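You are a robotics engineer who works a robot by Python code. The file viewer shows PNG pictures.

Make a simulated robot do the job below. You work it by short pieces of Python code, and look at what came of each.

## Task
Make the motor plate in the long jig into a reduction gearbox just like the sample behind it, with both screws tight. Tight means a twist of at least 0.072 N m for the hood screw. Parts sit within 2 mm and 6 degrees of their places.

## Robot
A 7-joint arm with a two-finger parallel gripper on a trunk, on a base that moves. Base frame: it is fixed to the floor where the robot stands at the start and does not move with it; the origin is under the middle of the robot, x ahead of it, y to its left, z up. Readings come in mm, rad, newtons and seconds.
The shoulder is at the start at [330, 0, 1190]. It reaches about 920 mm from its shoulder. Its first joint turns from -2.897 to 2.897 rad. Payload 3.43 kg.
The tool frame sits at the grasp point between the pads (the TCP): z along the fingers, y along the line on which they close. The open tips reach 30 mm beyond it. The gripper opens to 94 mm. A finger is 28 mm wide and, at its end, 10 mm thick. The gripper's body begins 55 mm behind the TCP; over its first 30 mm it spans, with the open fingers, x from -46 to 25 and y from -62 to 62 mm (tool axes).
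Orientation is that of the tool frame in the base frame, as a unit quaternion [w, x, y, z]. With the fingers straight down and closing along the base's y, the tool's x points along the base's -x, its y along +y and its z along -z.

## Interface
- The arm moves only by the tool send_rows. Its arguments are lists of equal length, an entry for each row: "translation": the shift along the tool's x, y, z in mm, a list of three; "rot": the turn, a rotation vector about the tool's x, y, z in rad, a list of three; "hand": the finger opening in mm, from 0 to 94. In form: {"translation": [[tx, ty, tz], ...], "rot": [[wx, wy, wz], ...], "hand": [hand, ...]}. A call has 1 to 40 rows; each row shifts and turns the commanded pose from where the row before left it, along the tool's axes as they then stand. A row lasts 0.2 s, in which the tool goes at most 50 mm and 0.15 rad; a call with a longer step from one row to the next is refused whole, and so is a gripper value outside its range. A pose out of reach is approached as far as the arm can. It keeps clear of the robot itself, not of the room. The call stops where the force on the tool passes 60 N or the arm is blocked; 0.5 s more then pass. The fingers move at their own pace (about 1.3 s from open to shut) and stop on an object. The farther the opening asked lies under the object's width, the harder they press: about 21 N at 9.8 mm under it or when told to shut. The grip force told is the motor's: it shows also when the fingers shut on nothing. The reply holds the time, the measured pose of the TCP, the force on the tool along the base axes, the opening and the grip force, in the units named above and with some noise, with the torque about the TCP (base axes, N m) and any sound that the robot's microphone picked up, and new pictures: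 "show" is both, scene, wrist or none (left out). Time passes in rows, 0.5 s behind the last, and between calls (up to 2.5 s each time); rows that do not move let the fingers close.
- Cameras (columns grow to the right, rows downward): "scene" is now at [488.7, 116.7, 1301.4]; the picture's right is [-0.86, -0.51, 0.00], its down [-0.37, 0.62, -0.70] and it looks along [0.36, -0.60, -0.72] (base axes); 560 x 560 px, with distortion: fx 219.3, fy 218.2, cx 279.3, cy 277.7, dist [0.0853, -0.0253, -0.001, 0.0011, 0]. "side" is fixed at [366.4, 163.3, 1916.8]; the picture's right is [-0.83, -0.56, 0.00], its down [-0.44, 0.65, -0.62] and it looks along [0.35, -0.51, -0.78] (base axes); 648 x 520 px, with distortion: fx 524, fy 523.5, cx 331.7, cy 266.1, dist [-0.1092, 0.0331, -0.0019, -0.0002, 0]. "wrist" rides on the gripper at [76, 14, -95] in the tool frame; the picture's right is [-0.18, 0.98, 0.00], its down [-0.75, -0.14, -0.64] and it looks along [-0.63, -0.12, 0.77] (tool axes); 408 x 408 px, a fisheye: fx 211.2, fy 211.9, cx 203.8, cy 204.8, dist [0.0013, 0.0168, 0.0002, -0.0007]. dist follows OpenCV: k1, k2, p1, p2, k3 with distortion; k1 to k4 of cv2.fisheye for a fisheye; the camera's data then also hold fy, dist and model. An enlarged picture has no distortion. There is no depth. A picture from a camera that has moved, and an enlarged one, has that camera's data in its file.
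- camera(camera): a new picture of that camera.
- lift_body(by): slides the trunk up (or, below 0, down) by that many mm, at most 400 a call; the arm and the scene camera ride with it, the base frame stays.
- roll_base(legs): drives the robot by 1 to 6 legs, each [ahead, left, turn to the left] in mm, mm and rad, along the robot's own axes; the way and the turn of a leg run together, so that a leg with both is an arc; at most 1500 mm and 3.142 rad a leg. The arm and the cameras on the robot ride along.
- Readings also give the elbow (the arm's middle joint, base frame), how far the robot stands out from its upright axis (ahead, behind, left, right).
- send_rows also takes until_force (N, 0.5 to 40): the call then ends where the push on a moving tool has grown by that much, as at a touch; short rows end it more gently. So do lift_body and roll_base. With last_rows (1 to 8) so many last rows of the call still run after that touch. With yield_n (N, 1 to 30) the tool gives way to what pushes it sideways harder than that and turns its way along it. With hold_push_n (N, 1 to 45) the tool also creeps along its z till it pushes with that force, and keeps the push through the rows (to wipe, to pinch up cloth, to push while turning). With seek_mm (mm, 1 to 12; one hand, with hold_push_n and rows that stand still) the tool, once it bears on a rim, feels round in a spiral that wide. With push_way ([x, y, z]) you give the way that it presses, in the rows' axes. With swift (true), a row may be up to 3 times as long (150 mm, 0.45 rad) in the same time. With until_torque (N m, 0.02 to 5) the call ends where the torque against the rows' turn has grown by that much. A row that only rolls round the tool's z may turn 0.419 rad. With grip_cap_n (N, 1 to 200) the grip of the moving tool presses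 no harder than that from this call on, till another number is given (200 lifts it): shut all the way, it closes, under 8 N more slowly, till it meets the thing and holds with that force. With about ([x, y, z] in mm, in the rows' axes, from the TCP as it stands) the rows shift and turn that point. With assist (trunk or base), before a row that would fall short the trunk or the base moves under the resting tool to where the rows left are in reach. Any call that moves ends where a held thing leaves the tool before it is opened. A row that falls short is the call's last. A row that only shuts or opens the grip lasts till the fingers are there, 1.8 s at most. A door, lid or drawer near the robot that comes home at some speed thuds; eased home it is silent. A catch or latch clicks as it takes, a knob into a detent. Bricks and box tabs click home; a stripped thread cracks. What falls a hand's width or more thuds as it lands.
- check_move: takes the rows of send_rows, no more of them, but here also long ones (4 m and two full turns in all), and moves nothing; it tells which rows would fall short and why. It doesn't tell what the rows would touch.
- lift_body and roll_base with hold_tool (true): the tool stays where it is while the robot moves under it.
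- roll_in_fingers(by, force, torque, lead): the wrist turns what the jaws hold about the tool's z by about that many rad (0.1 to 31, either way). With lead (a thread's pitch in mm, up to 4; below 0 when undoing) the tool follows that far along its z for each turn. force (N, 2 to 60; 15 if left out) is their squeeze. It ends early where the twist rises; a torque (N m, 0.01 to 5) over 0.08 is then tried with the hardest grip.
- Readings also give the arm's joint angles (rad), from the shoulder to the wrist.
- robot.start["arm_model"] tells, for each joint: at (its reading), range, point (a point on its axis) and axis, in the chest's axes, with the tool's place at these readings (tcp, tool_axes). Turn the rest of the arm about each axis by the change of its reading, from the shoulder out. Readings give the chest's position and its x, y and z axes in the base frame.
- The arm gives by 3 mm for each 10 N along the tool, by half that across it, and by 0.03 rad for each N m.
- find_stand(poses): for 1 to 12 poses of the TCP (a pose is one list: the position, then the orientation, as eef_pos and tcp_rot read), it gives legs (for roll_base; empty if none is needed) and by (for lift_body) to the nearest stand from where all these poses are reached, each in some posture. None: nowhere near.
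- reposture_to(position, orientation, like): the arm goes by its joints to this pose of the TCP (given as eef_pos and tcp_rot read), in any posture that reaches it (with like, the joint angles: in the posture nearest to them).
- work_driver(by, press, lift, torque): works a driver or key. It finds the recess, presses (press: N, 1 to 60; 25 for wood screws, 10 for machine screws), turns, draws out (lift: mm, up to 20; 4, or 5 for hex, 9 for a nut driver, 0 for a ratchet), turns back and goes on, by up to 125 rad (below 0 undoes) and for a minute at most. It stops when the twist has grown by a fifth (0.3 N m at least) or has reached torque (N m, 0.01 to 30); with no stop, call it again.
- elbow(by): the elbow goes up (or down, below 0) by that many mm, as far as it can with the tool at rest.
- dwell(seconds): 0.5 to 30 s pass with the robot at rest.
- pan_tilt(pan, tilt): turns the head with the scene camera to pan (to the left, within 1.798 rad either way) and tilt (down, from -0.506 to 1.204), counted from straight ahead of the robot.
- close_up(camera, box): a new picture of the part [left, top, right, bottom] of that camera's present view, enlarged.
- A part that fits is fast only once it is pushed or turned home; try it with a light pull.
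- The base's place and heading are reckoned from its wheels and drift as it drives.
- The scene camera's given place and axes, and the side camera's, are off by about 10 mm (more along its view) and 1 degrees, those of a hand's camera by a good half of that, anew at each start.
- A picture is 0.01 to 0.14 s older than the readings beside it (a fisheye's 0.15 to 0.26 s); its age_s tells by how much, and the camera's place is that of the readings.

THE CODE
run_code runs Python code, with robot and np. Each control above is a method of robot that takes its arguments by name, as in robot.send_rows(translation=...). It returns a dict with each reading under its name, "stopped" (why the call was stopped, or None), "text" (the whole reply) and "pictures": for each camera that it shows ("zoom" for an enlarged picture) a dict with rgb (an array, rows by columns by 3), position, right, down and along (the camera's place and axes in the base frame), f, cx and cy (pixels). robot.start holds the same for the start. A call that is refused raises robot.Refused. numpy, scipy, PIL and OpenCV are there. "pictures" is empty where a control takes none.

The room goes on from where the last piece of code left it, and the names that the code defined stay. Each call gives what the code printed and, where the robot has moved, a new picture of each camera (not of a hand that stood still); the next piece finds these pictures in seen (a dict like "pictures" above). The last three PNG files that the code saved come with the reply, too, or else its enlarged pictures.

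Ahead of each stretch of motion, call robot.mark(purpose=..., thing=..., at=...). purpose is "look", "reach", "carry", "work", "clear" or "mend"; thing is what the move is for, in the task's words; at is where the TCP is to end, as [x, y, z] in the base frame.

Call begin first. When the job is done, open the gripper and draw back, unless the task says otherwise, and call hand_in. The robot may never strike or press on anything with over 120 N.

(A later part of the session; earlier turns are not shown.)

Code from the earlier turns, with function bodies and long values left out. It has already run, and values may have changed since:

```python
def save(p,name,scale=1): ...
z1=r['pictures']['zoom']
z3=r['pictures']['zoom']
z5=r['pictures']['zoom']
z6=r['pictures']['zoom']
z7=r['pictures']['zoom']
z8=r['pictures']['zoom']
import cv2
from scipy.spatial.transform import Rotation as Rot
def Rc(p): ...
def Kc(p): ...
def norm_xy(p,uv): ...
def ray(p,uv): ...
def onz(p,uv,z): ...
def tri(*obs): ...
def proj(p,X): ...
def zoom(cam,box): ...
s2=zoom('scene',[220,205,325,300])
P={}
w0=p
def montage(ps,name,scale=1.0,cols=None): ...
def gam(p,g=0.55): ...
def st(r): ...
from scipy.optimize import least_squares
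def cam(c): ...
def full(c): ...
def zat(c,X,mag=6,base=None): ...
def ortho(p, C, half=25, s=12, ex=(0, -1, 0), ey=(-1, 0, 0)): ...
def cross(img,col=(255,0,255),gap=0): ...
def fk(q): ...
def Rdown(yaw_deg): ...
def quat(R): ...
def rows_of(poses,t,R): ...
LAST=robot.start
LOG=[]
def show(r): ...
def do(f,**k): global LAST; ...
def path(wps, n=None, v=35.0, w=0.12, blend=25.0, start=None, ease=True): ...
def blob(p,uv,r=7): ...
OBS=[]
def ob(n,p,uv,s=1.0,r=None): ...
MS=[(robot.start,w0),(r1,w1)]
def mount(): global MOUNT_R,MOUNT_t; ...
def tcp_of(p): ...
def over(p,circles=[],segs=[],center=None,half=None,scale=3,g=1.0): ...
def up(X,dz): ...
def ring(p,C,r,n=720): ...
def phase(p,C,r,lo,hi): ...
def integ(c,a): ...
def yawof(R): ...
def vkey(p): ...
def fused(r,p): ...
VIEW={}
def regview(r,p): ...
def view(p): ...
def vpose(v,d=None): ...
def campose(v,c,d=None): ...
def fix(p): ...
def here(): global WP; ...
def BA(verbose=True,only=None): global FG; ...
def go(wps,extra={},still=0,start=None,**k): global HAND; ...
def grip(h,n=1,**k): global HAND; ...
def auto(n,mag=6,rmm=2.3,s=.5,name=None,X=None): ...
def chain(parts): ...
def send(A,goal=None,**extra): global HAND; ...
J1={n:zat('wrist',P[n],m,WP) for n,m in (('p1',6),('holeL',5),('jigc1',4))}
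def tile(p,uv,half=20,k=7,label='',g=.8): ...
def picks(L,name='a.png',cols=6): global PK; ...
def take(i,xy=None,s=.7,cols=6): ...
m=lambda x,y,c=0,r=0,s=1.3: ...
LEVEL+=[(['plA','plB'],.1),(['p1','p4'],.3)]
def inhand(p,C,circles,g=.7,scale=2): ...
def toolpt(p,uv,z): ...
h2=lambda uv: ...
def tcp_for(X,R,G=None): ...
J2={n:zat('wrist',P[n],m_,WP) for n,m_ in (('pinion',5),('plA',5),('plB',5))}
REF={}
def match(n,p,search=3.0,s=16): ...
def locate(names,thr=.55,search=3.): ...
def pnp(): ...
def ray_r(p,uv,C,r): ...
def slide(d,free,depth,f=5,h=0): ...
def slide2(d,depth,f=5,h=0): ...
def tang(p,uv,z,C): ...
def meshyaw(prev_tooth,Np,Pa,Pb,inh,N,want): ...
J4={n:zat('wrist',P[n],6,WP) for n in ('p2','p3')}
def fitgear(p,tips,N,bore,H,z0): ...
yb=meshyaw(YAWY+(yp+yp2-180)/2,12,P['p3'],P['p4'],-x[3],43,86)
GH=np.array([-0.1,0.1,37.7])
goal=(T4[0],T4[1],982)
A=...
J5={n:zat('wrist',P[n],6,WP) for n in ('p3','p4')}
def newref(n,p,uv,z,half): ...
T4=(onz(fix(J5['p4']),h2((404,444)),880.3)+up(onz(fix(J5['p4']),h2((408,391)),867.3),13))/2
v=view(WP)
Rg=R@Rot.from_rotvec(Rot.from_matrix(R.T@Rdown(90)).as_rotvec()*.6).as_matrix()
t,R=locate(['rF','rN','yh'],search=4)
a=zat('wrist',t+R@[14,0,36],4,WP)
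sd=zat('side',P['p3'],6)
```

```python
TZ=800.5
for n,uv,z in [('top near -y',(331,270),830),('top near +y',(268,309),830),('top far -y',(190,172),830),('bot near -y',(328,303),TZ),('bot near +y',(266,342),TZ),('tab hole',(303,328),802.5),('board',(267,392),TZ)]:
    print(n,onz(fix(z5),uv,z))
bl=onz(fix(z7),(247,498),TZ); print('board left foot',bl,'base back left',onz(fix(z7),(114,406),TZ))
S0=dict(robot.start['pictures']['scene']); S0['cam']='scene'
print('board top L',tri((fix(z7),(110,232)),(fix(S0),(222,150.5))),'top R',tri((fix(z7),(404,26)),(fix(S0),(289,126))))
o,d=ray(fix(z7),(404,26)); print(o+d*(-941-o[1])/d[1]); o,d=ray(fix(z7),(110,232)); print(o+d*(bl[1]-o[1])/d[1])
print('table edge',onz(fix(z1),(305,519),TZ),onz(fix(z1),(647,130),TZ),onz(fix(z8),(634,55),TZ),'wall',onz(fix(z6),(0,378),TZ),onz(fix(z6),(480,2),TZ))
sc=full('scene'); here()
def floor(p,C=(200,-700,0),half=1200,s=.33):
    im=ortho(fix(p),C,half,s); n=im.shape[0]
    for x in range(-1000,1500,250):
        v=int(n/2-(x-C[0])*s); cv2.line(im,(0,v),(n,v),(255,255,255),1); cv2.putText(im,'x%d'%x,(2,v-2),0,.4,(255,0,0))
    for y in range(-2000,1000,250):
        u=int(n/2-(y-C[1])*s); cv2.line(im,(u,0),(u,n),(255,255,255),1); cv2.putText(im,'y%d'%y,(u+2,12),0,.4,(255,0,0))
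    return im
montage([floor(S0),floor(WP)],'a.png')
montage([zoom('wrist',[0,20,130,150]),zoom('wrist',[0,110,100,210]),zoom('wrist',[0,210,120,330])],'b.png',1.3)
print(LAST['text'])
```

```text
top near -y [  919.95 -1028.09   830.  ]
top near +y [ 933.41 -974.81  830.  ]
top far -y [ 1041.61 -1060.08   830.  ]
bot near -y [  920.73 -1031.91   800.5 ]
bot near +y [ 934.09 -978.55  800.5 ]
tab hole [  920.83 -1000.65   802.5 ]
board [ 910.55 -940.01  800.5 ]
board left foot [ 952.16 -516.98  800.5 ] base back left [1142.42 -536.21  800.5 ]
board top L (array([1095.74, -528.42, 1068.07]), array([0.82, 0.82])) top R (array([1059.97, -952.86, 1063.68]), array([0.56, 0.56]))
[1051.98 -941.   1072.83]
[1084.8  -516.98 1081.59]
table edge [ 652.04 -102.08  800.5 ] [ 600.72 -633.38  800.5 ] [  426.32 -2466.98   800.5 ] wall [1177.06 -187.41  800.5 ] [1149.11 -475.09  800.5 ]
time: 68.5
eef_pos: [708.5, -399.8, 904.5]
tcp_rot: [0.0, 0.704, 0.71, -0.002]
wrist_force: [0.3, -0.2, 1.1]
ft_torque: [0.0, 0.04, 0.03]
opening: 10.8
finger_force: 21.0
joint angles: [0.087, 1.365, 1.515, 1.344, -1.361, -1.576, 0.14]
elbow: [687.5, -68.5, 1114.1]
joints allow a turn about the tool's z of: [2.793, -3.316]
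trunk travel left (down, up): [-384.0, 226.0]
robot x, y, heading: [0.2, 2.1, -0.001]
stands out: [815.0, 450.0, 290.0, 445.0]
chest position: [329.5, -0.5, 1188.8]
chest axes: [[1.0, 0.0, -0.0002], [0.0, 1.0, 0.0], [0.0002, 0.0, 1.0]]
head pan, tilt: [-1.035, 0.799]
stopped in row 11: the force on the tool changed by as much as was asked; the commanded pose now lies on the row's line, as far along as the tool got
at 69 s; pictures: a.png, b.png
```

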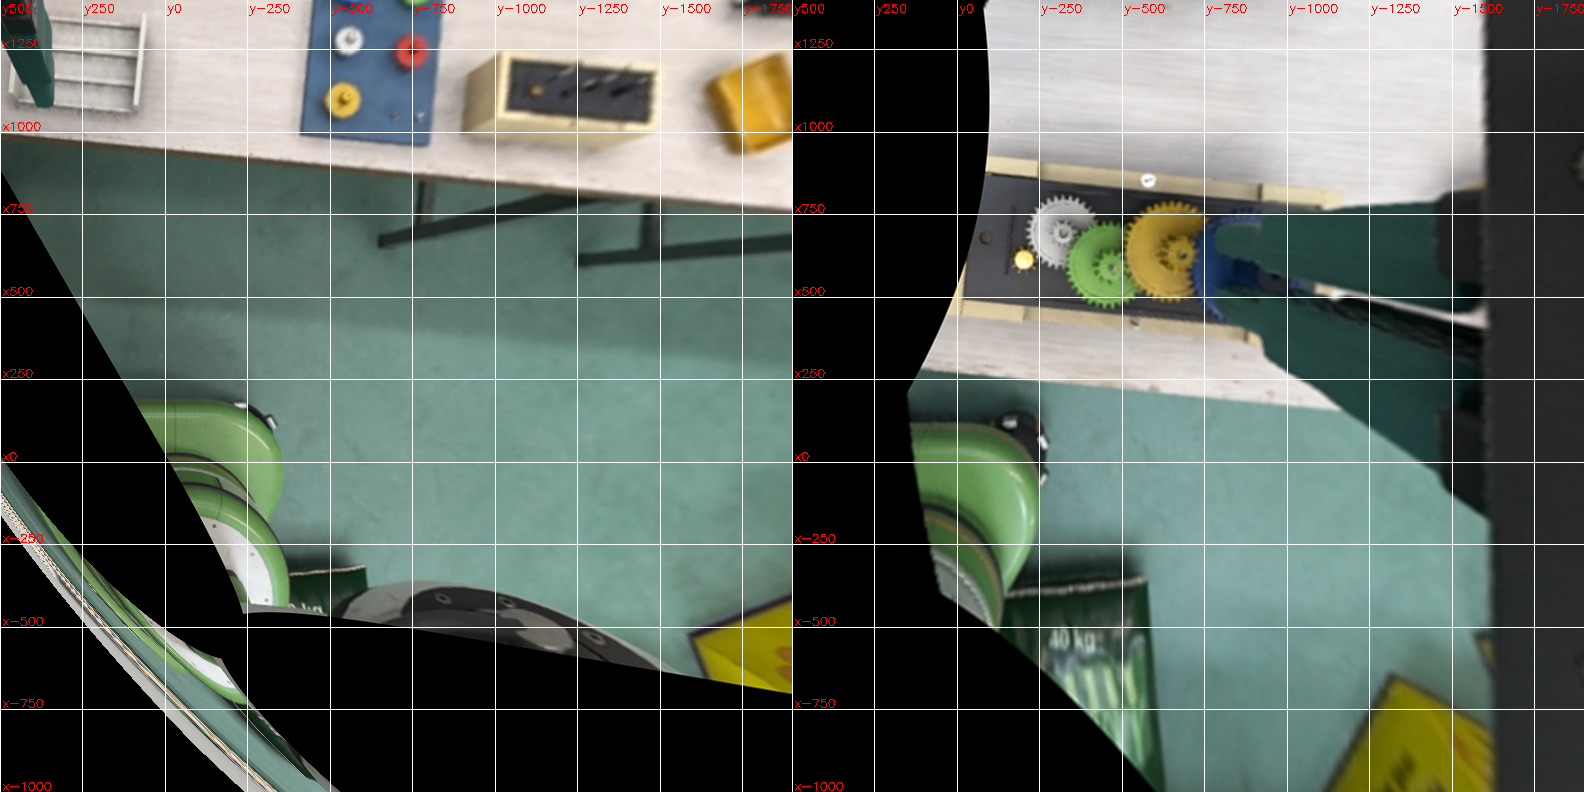

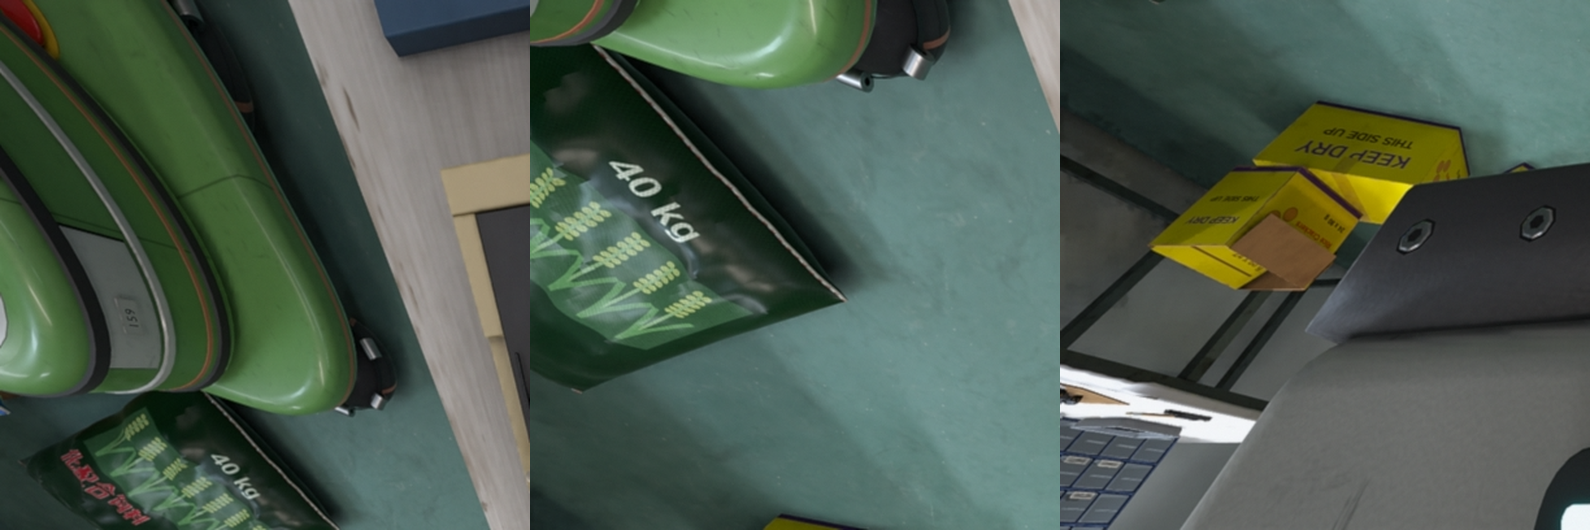

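```python
def chest_of(r):
    same=[q for q in [robot.start]+LOG if np.allclose(q['robot x, y, heading'][:2],r['robot x, y, heading'][:2],atol=.35) and abs(q['robot x, y, heading'][2]-r['robot x, y, heading'][2])<.0011]
    xy=np.mean([q['chest position'][:2] for q in same],0)
    z=np.mean([q['chest position'][2]+q['trunk travel left (down, up)'][1] for q in [robot.start]+LOG])-r['trunk travel left (down, up)'][1]
    ax=np.mean([q['chest axes'][0] for q in same],0)
    return np.r_[xy,z],Rot.from_rotvec([0,0,np.arctan2(ax[1],ax[0])]).as_matrix()
def fused(r,p):
    tf,Rf,_=fk(r['joint angles']); t,R=st(r); tc,Rc_=tcp_of(p); C,CR=chest_of(r)
    return .5*(CR@tf+C)+.25*t+.25*tc, Rot.from_matrix([CR@Rf,R,Rc_]).mean([.4,.3,.3]).as_matrix()
print(chest_of(LAST))
t,R=here()
robot.mark(purpose='clear',thing='blue gear',at=[665,-400,1010])
r=grip(30)
r=go([(up(t,35),R,45),((665,-400,1010),Rdown(165),76)],v=26,blend=18)
SD4=zat('side',P['p3'],6); save(SD4,'a.png',1.5)
print(r['text'])
```

```text
(array([ 330.39,    0.09, 1188.94]), array([[ 1.,  0.,  0.],
       [-0.,  1., -0.],
       [-0.,  0.,  1.]]))
t 69.3 pos [ 708.8 -399.8  904. ] yaw 90.5 z [   -6.    -3. -1000.] F [0.1, 0.3, -1.2] T [0.01, -0.02, -0.01] open 29.9 grip 0.0 stopped None
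    mean force [0.19, 0.2, 0.42]
    joints allow a turn about the tool's z of [2.793, -3.316]
t 72.9 pos [ 665.  -399.7 1010.4] yaw 165.1 z [    8.     1. -1000.] F [-0.5, 0.5, 0.8] T [-0.01, -0.02, 0.0] open 76.5 grip 0.1 stopped None
    joints allow a turn about the tool's z of [4.189, -1.745]
   fused [ 664.27 -400.44 1010.53] yaw 165.00 z [    7.    -0. -1000.]  err to goal [-0.73 -0.44  0.53]
time: 72.9
eef_pos: [665.0, -399.7, 1010.4]
tcp_rot: [0.004, 0.13, 0.991, 0.001]
wrist_force: [-0.5, 0.5, 0.8]
ft_torque: [-0.01, -0.02, 0.0]
opening: 76.5
finger_force: 0.1
joint angles: [0.11, 1.456, 1.358, 1.496, -1.431, -1.772, -1.316]
elbow: [692.6, -74.5, 1152.8]
joints allow a turn about the tool's z of: [4.189, -1.745]
trunk travel left (down, up): [-384.0, 226.0]
robot x, y, heading: [0.2, 2.1, -0.001]
stands out: [788.0, 450.0, 290.0, 455.0]
chest position: [329.8, 0.0, 1188.7]
chest axes: [[1.0, 0.0, -0.0002], [0.0, 1.0, 0.0], [0.0002, 0.0, 1.0]]
head pan, tilt: [-1.035, 0.799]
at 73 s; pictures: scene, wrist, side, a.png
```

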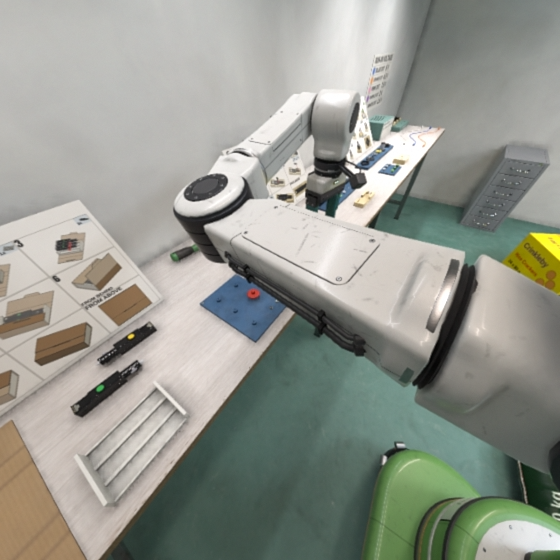

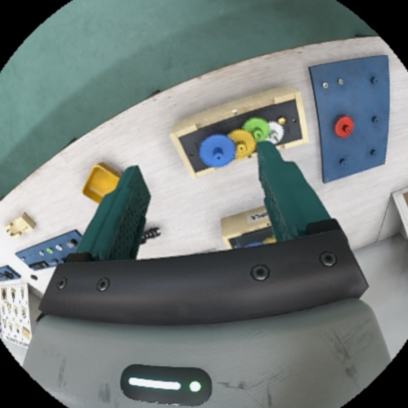

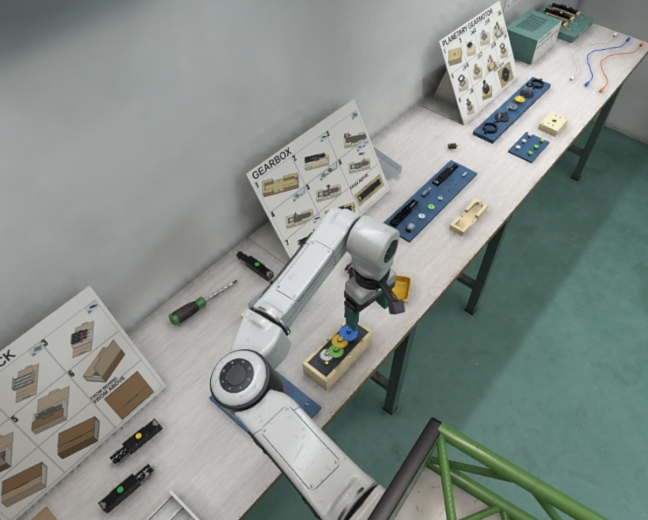

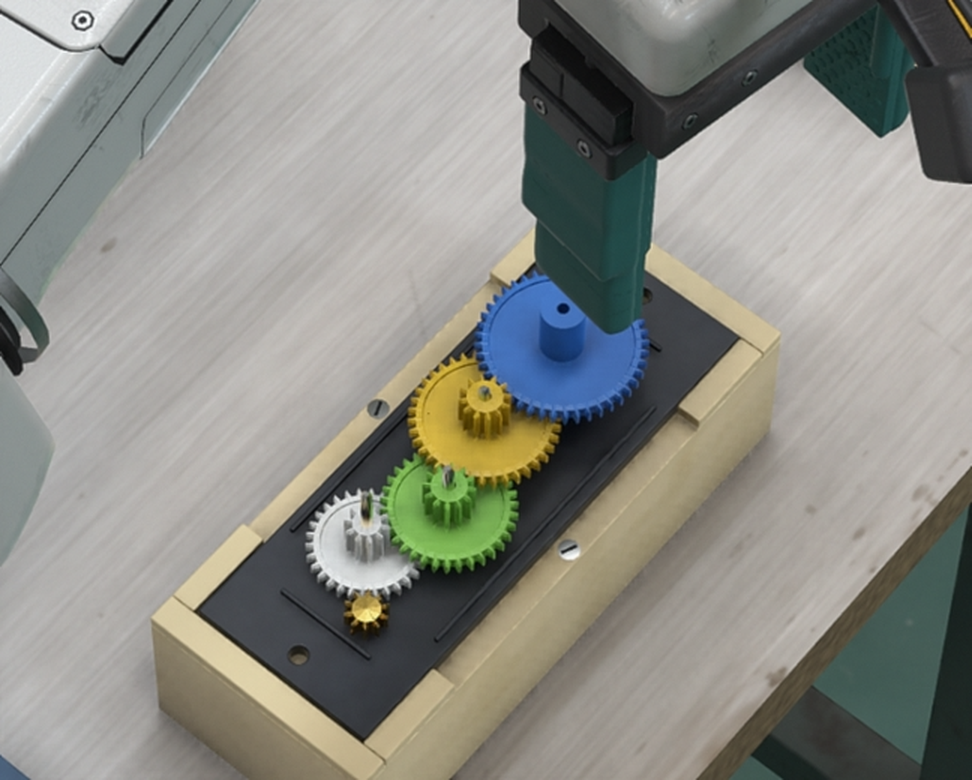

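```python
here(); WJ=WP
P['plC']=onz(fix(z3),(470,163),P['plA'][2]); P['plD']=onz(fix(z3),(375,96),P['plA'][2]); P['bh']=up(T4,7.5)
J6={n:zat('wrist',P[n],6,WP) for n in ('holeL','holeR','plA','plB','plC','plD','jsN','bh','scrA','red','pinion','matscrew1','matscrew2')}
picks([(n,J6[n],None) for n in ('holeL','holeR','plA','plB','plC','plD','jsN','bh','scrA')]+[('scrB',J6['scrA'],None),('red',J6['red'],None),('pinion',J6['pinion'],None),('matscrew1',J6['matscrew1'],None),('matscrew2',J6['matscrew2'],None),('plC',z3,None),('plD',z3,None),('plC',s2,None),('plD',s2,None),('holeR',z3,None),('holeR',s2,None),('bh',SD4,None),('jsN',s2,None)])
montage([J6['scrA'],J6['holeR'],J6['holeL']],'b.png',1.4)
```

```text
at 73 s; pictures: a.png, b.png
```

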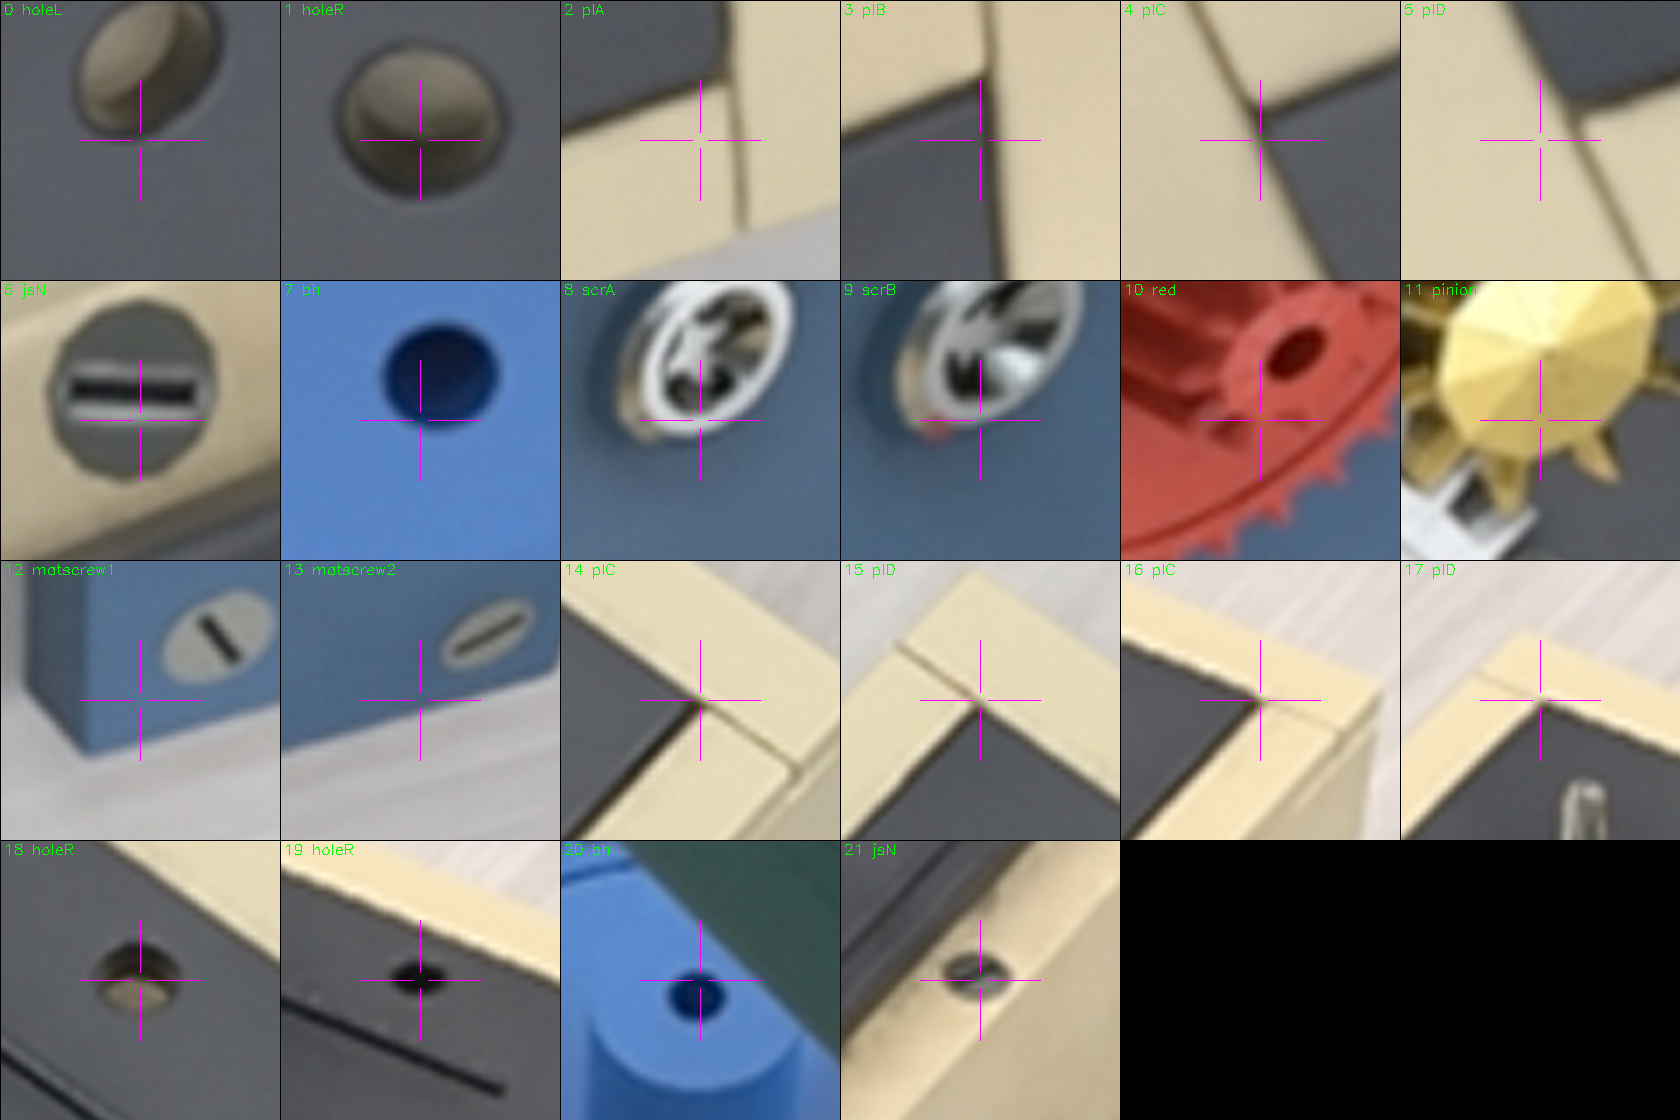

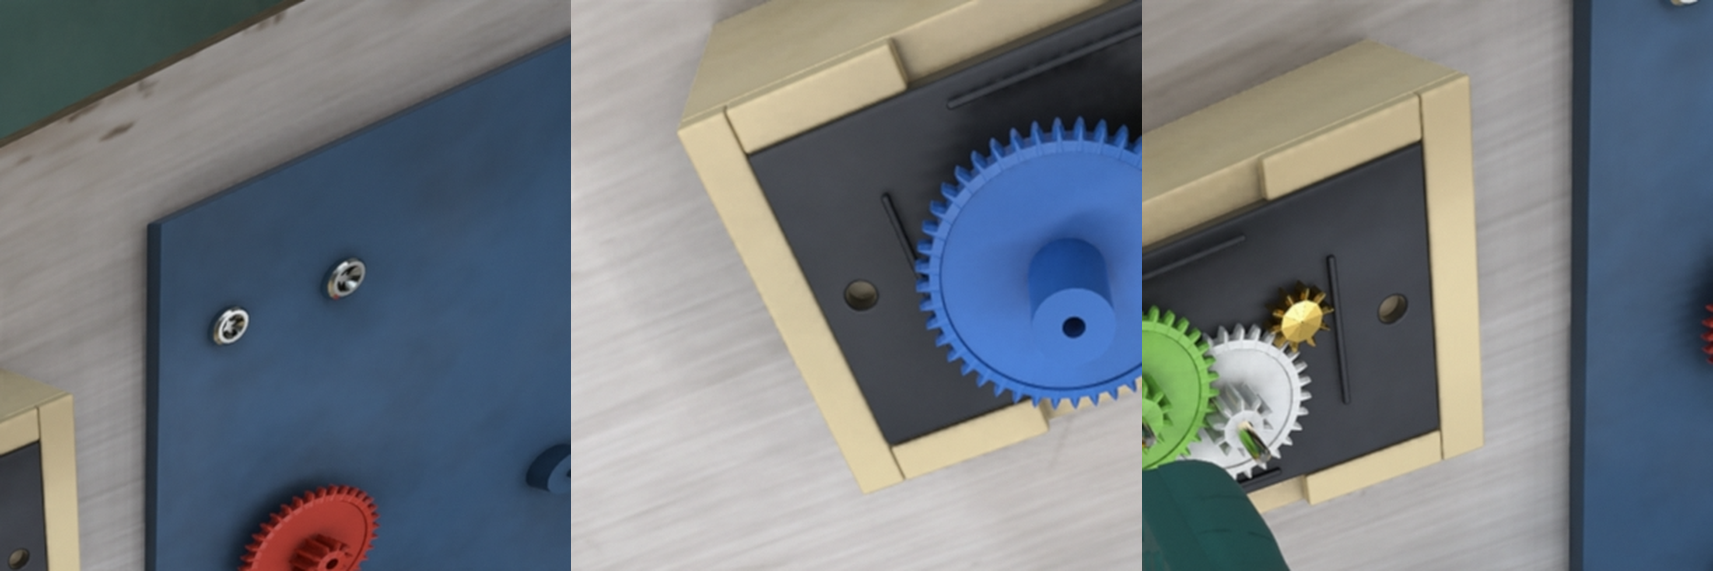

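```python
for i,xy in {0:(148,62),1:(421,119),2:(727,88),3:(990,72),4:(1253,108),5:(1578,122),6:(132,391),7:(441,376),8:(716,348),9:(1004,337),10:(1297,353),11:(1546,352),12:(219,638),13:(488,635),14:(704,702),15:(978,702),16:(1264,702),17:(1541,700),18:(137,978),19:(418,977),20:(697,996),21:(977,977)}.items(): take(i,xy,.8)
PLATE=('holeL','holeR','pinion','p1','p2','p3','p4','c1')
early=[vkey(z3),vkey(s2),vkey(J1['p1']),vkey(J2['pinion']),vkey(w0)]
OBS[:]=[(n,p,uv,3. if n in PLATE and vkey(p) not in early else s) for n,p,uv,s in OBS]
for r_,p_ in MS:
    v=VIEW[vkey(p_)]; v['t'],v['R']=fused(r_,p_); v['s']=(.6,.0015)
LEVEL+=[(['plA','plC','plD'],.1),(['jsF','jsN'],.1)]
import time; t_=time.time(); BA(); print(time.time()-t_)
for k,v in VIEW.items():
    if abs(v['d']).sum()>0: print(k[0],v['t'],v['d'][:3],v['d'][3:]*1000)
```

```text
wrist [4.58 2.34 8.3 ] [ 0.42 -0.7   0.7 ]
scene [-3.74 -8.9  -6.62] [0.26 0.16 0.98]
side [-2.35 -9.28 14.22] [ 0.52 -0.2  -0.43]
FG [13.65  0.72] rms 0.8506799542205681
wrist [0.4  0.47 1.1 ] [-1.34  1.43  3.44]
wrist [-0.16 -0.58 -0.61] [ 0.24  0.29 -0.91]
wrist [1.35 2.02 0.22] [ 1.4  -1.16  0.31]
wrist [-0.31 -0.45  0.87] [-0.54  0.02  0.31]
wrist [-0.26 -0.33 -0.61] [ 0.09  0.53 -0.44]
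wrist [ 0.6  -0.44 -0.26] [ -0.35  -0.88 -12.02]
bh [ 708.53 -401.01  886.58] wr0.4 si0.8
blue [ 850.57 -141.66  835.66] si0.2 sc0.1 wr0.2 wr0.1 wr0.1 wr0.2 wr0.1 wr0.4 wr0.7
boardc [ 910.33 -941.3   798.03] si0.2 sc0.4
c1 [ 721.93 -330.43  850.26] wr1.5 si0.3 sc0.8
green [ 843.49 -213.56  829.57] si0.4 sc0.1 wr0.2 wr0.3 wr0.1
holeL [ 719.03 -296.08  849.99] wr0.9 wr0.8 si0.1 sc0.4 wr0.3 wr0.2 wr2.3 wr2.1 wr2.9 wr3.0 wr3.0 wr1.7 wr1.7 wr4.8 wr3.1 wr1.6
holeR [ 705.44 -435.84  849.99] wr1.6 si0.2 sc0.3
hoodc [  919.86 -1029.86   827.13] si0.2 sc0.3
jigc1 [ 754.44 -282.52  852.52] si0.4 sc0.5
jigc2 [ 668.04 -447.89  847.31] si0.5 sc0.7
jigfoot [ 685.07 -277.38  800.14] si0.7 sc0.9 wr0.6
jsF [ 744.73 -369.14  845.65] si0.3 sc0.3 wr0.1 wr0.1
jsN [ 679.91 -362.74  845.66] wr0.3 si0.1 wr0.2 wr0.2 sc0.1
matc_near [684.4  -86.75 807.39] si1.5 sc1.2 wr1.3 wr0.8 wr0.7
matc_r [ 669.9  -235.43  807.39] si0.2 sc0.6 wr0.6 wr0.4
matscrew1 [ 872.31 -248.89  807.6 ] si0.9 sc0.3 wr0.2 wr1.1 wr0.6
matscrew2 [ 885.85 -113.35  807.57] si1.2 sc0.8 wr0.6 wr0.7 wr0.6 wr0.8
neck [1081.84 -302.46  813.09] si0.7 sc0.9
p1 [ 721.94 -330.43  879.22] wr1.3 si0.3 sc0.5
p2 [ 709.11 -348.39  879.21] si0.2 sc0.3
p3 [ 714.74 -372.81  879.22] si0.1 sc0.2
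p4 [ 709.02 -400.67  879.18] si0.2 sc0.3
pinion [ 710.24 -313.89  856.5 ] wr0.7 si0.3 sc0.2 wr0.2 wr0.8 wr2.2 wr2.7 wr2.6 wr3.1 wr1.7 wr1.2 wr4.6 wr0.7
plA [ 748.39 -291.45  849.26] wr0.7 si0.3 sc0.3 wr0.8 wr0.4 wr0.4 wr0.3 wr0.3 wr0.1 wr0.5 wr0.1 wr0.7 wr0.8 wr0.4 wr0.9
plB [ 691.52 -285.88  849.22] wr1.4 si0.7 sc0.4 wr0.5 wr0.4 wr0.5 wr0.2 wr0.7 wr0.2 wr0.2 wr0.4 wr1.3 wr0.7 wr0.5 wr0.8
plC [ 676.33 -440.39  849.25] wr0.3 si0.5 sc0.3
plD [ 733.31 -445.89  849.27] wr0.4 si0.4 sc0.5
rF [ 745.2  -369.88  840.67] wr0.5 wr1.1 wr1.2
rN [ 680.58 -362.28  848.44] wr0.4 wr1.2 wr0.8
red [ 772.87 -206.56  829.57] si0.4 sc0.2 wr0.2 wr0.3 wr0.1 wr0.2 wr0.7 wr0.6
sblue [ 913.09 -420.8   886.39] si0.1 sc0.1
scrA [ 701.03 -221.65  811.01] si0.7 sc1.4 wr0.3 wr0.3 wr0.2 wr1.3 wr0.2
scrB [ 703.9  -193.67  811.01] si0.9 sc1.3 wr0.3 wr0.2 wr0.2 wr2.2 wr0.2
tip [1062.24 -401.12  803.51] si0.3 sc0.4
white [ 784.99 -135.44  829.57] si0.0 sc0.0 wr0.3 wr0.1 wr0.1 wr0.1
yellow [ 717.33 -128.76  829.56] si0.1 sc0.1 wr0.3 wr0.2 wr0.3 wr0.1 wr0.1
yh [ 713.47 -375.49  868.34] wr0.4 wr1.0 wr0.8
0.46846961975097656
wrist [ 617.7   217.67 1087.65] [0.42 0.24 0.04] [ 0.33 -0.94  0.55]
wrist [750.11 -86.36 975.93] [-0.07 -0.08  0.33] [ 0.15 -0.44 -1.14]
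wrist [ 785.26 -135.78  882.01] [ 0.24  0.22 -0.56] [2.26 1.2  3.24]
side [ 366.4  163.3 1916.8] [ 0. -0. -0.] [-0. -0.  0.]
scene [ 488.7  116.7 1301.4] [0. 0. 0.] [ 0. -0. -0.]
wrist [ 785.23 -136.08  853.05] [-0.54  0.31 -0.05] [ 0.02 -0.56 -1.  ]
wrist [ 721.21 -328.97  966.86] [-0.05 -0.59 -0.27] [-1.3  -0.05 -0.11]
wrist [ 722.18 -329.81  922.89] [-0.32 -0.13  1.23] [0.24 0.46 1.18]
wrist [ 723.97 -328.92  916.62] [-0.27 -0.37 -0.44] [-0.26 -0.03  0.12]
wrist [ 721.82 -330.6   888.84] [ 0.07 -0.16 -0.88] [-0.25 -0.27 -0.38]
wrist [ 843.81 -213.    864.25] [-0.41  0.06 -0.18] [ 0.16 -0.57  0.25]
wrist [ 708.93 -347.78  971.55] [ 0.28  0.03 -0.15] [-0.02 -0.18  0.16]
wrist [ 708.9  -348.86  921.93] [ 0.25 -0.01  0.53] [ 0.22 -0.02 -0.2 ]
wrist [ 708.02 -348.86  916.8 ] [ 0.16 -0.2  -0.02] [-0.06  0.    0.07]
wrist [ 708.82 -347.82  894.92] [-0.17 -0.37 -0.68] [-0.28  0.11  0.22]
wrist [ 717.32 -128.51  862.58] [-0.77  0.05  0.23] [ 0.   -0.05 -0.25]
wrist [ 714.5  -371.53  975.98] [ 0.53  1.64 -0.41] [ 0.82 -0.4   0.07]
wrist [ 714.05 -373.55  920.76] [-0.54  0.83  0.95] [ 0.74  0.36 -0.25]
wrist [ 714.08 -373.31  898.03] [-0.11 -0.54  0.2 ] [-0.05  0.23 -0.54]
wrist [ 850.86 -142.73  868.36] [0.4  0.47 1.1 ] [-1.34  1.43  3.44]
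wrist [ 850.85 -140.67  854.27] [-0.16 -0.58 -0.61] [ 0.24  0.29 -0.91]
wrist [ 709.26 -401.91  983.79] [1.35 2.02 0.22] [ 1.4  -1.16  0.31]
wrist [ 708.97 -400.7   919.58] [-0.31 -0.45  0.87] [-0.54  0.02  0.31]
wrist [ 708.7  -399.57  905.  ] [-0.26 -0.33 -0.61] [ 0.09  0.53 -0.44]
wrist [ 664.27 -400.44 1010.53] [ 0.6  -0.44 -0.26] [ -0.35  -0.88 -12.02]
at 73 s; pictures: none, as the robot has not moved
```

```python
robot.mark(purpose='reach',thing='hood',at=[985,-1017,842])
r=do(robot.roll_base,legs=[[240,-30,0],[0,-590,0]])
print(r['text'])
t,R=here(); print(t)
H1=zat('wrist',(985,-1017,820),3,WP)
montage([H1],'a.png',2.5)
```

```text
t 78.8 pos [  897.9 -1011.4  1009.3] yaw 164.9 z [    4.    -1. -1000.] F [0.1, -0.2, -0.2] T [-0.03, -0.01, 0.03] open 76.5 grip 0.1 stopped None
time: 78.8
eef_pos: [897.9, -1011.4, 1009.3]
tcp_rot: [0.002, 0.131, 0.991, 0.0]
wrist_force: [0.1, -0.2, -0.2]
ft_torque: [-0.03, -0.01, 0.03]
opening: 76.5
finger_force: 0.1
joint angles: [0.11, 1.456, 1.358, 1.496, -1.431, -1.773, -1.316]
elbow: [927.1, -688.5, 1155.2]
trunk travel left (down, up): [-384.0, 226.0]
robot x, y, heading: [230.8, -614.2, -0.001]
stands out: [788.0, 450.0, 324.0, 455.0]
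chest position: [564.2, -611.4, 1189.2]
chest axes: [[1.0, 0.0006, -0.0002], [-0.0006, 1.0, -0.0001], [0.0002, 0.0001, 1.0]]
head pan, tilt: [-1.035, 0.799]
[  897.89 -1011.78  1010.33]
at 79 s; pictures: scene, wrist, side, a.png
```

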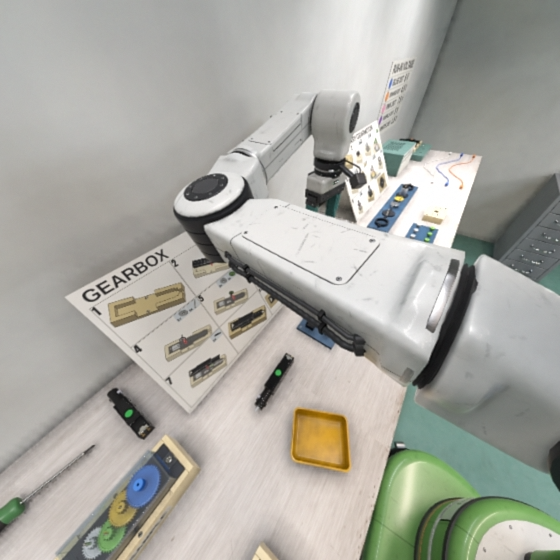

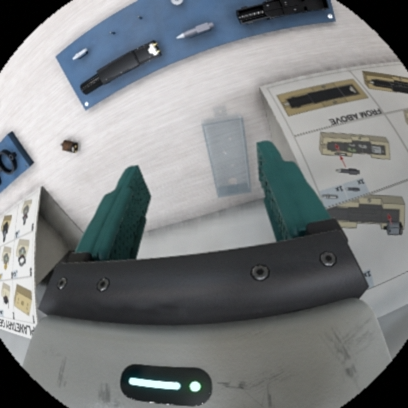

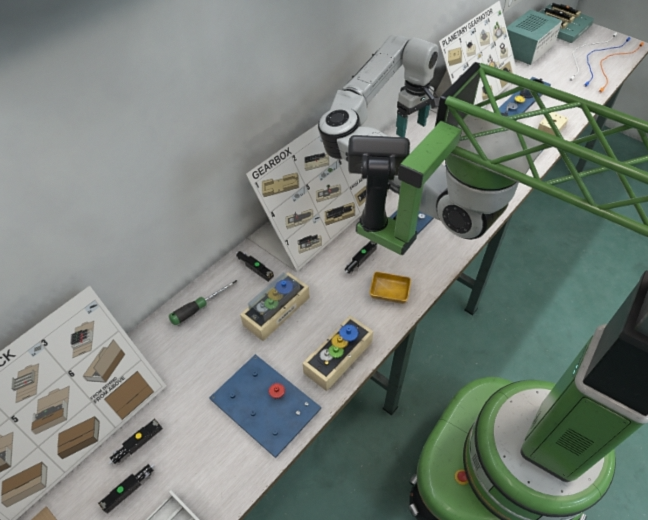

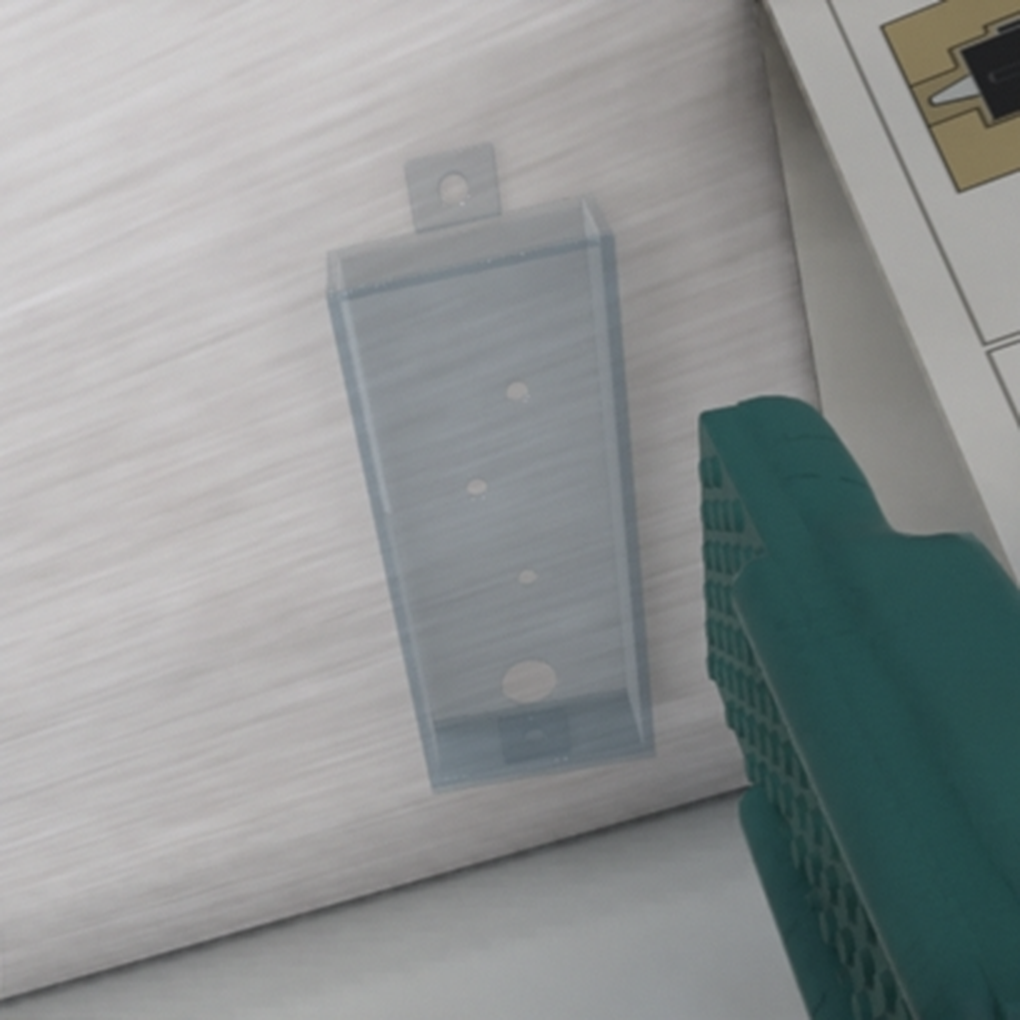

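```python
TZ=799.7
k25=lambda uv:(np.array(uv)+.5)/2.5-.5
# plate frame: origin midway between the holes, x toward holeL
PO=(P['holeL']+P['holeR'])/2; PO[2]=849.6; PYAW=np.degrees(np.arctan2(*(P['holeL']-P['holeR'])[[1,0]]))
def Rz(d): return Rot.from_rotvec([0,0,np.radians(d)]).as_matrix()
LOC={n:Rz(PYAW).T@(P[n]-PO) for n in ('holeL','holeR','p1','p2','p3','p4','plA','plB','plC','plD','jsF','jsN','pinion','bh')}; print(PO,PYAW,LOC)
pts={'p1':(517,391),'p2':(477,487),'p3':(527,577),'p4':(528.5,681),'holeL':(453,189)}
q=fix(H1)
def res(x):
    return np.concatenate([proj(q,np.array([x[0],x[1],x[2]])+Rz(x[3])@np.r_[LOC[n][:2],x[4] if n!='holeL' else 1.])[0]-k25(uv) for n,uv in pts.items()])
s=least_squares(res,[985,-1017,TZ,165,28]); print(s.x,s.fun); HX=s.x
for n,uv,z in [('top nl',(328,292),29),('top nr',(614,233),29),('top fl',(432,792),29),('top fr',(656,756),29),('bot nl',(328,253),0),('bot nr',(593,196),0),('tab l',(404,160),0),('tab r',(493,142),0)]:
    print(n,Rz(HX[3]).T@(onz(q,k25(uv),HX[2]+z)-HX[:3]))
b1=zoom('wrist',[225,55,315,145]); b2=zoom('wrist',[320,210,408,298]); b1['cam']=b2['cam']='wrist'
montage([b1,b2],'a.png',2)
print('wall',onz(q,k25((0,998)),TZ),onz(q,k25((745,787)),TZ),'board base',onz(q,k25((818,400)),TZ),onz(q,k25((762,50)),TZ))
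scn=full('scene'); SS=zat('scene',(915,-385,870),4,scn); SDr=zat('scene',(1080,-300,810),4,scn)
montage([SS,SDr],'b.png',1.6)
```

```text
[ 712.23 -365.96  849.6 ] 84.44528834476158 {'holeL': array([70.21,  0.  ,  0.39]), 'holeR': array([-70.21,   0.  ,   0.39]), 'p1': array([36.3 , -6.22, 29.62]), 'p2': array([17.19,  4.81, 29.61]), 'p3': array([-6.58, -3.16, 29.62]), 'p4': array([-34.86,  -0.16,  29.58]), 'plA': array([ 77.66, -28.78,  -0.34]), 'plB': array([77.7 , 28.36, -0.38]), 'plC': array([-77.56,  28.53,  -0.35]), 'plD': array([-77.52, -28.72,  -0.33]), 'jsF': array([ -0.02, -32.66,  -3.95]), 'jsN': array([ 0.08, 32.48, -3.94]), 'pinion': array([51.63,  7.03,  6.9 ]), 'bh': array([-35.24,   0.29,  36.98])}
[  983.82 -1009.47   797.1    165.23    28.01] [-0.08  0.22 -0.06 -0.13 -0.   -0.36  0.08  0.28  0.07 -0.02]
top nl [64.13 27.46 29.  ]
top nr [ 63.68 -28.13  29.  ]
top fl [-62.26  27.79  29.  ]
top fr [-62.51 -28.42  29.  ]
bot nl [62.83 27.95  0.  ]
bot nr [ 62.65 -28.15   0.  ]
tab l [77.45  8.94  0.  ]
tab r [77.06 -9.27  0.  ]
wall [ 1070.42 -1215.31   799.7 ] [1093.52 -981.24  799.7 ] board base [ 993.1  -935.79  799.7 ] [ 919.24 -928.18  799.7 ]
at 79 s; pictures: a.png, b.png
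```

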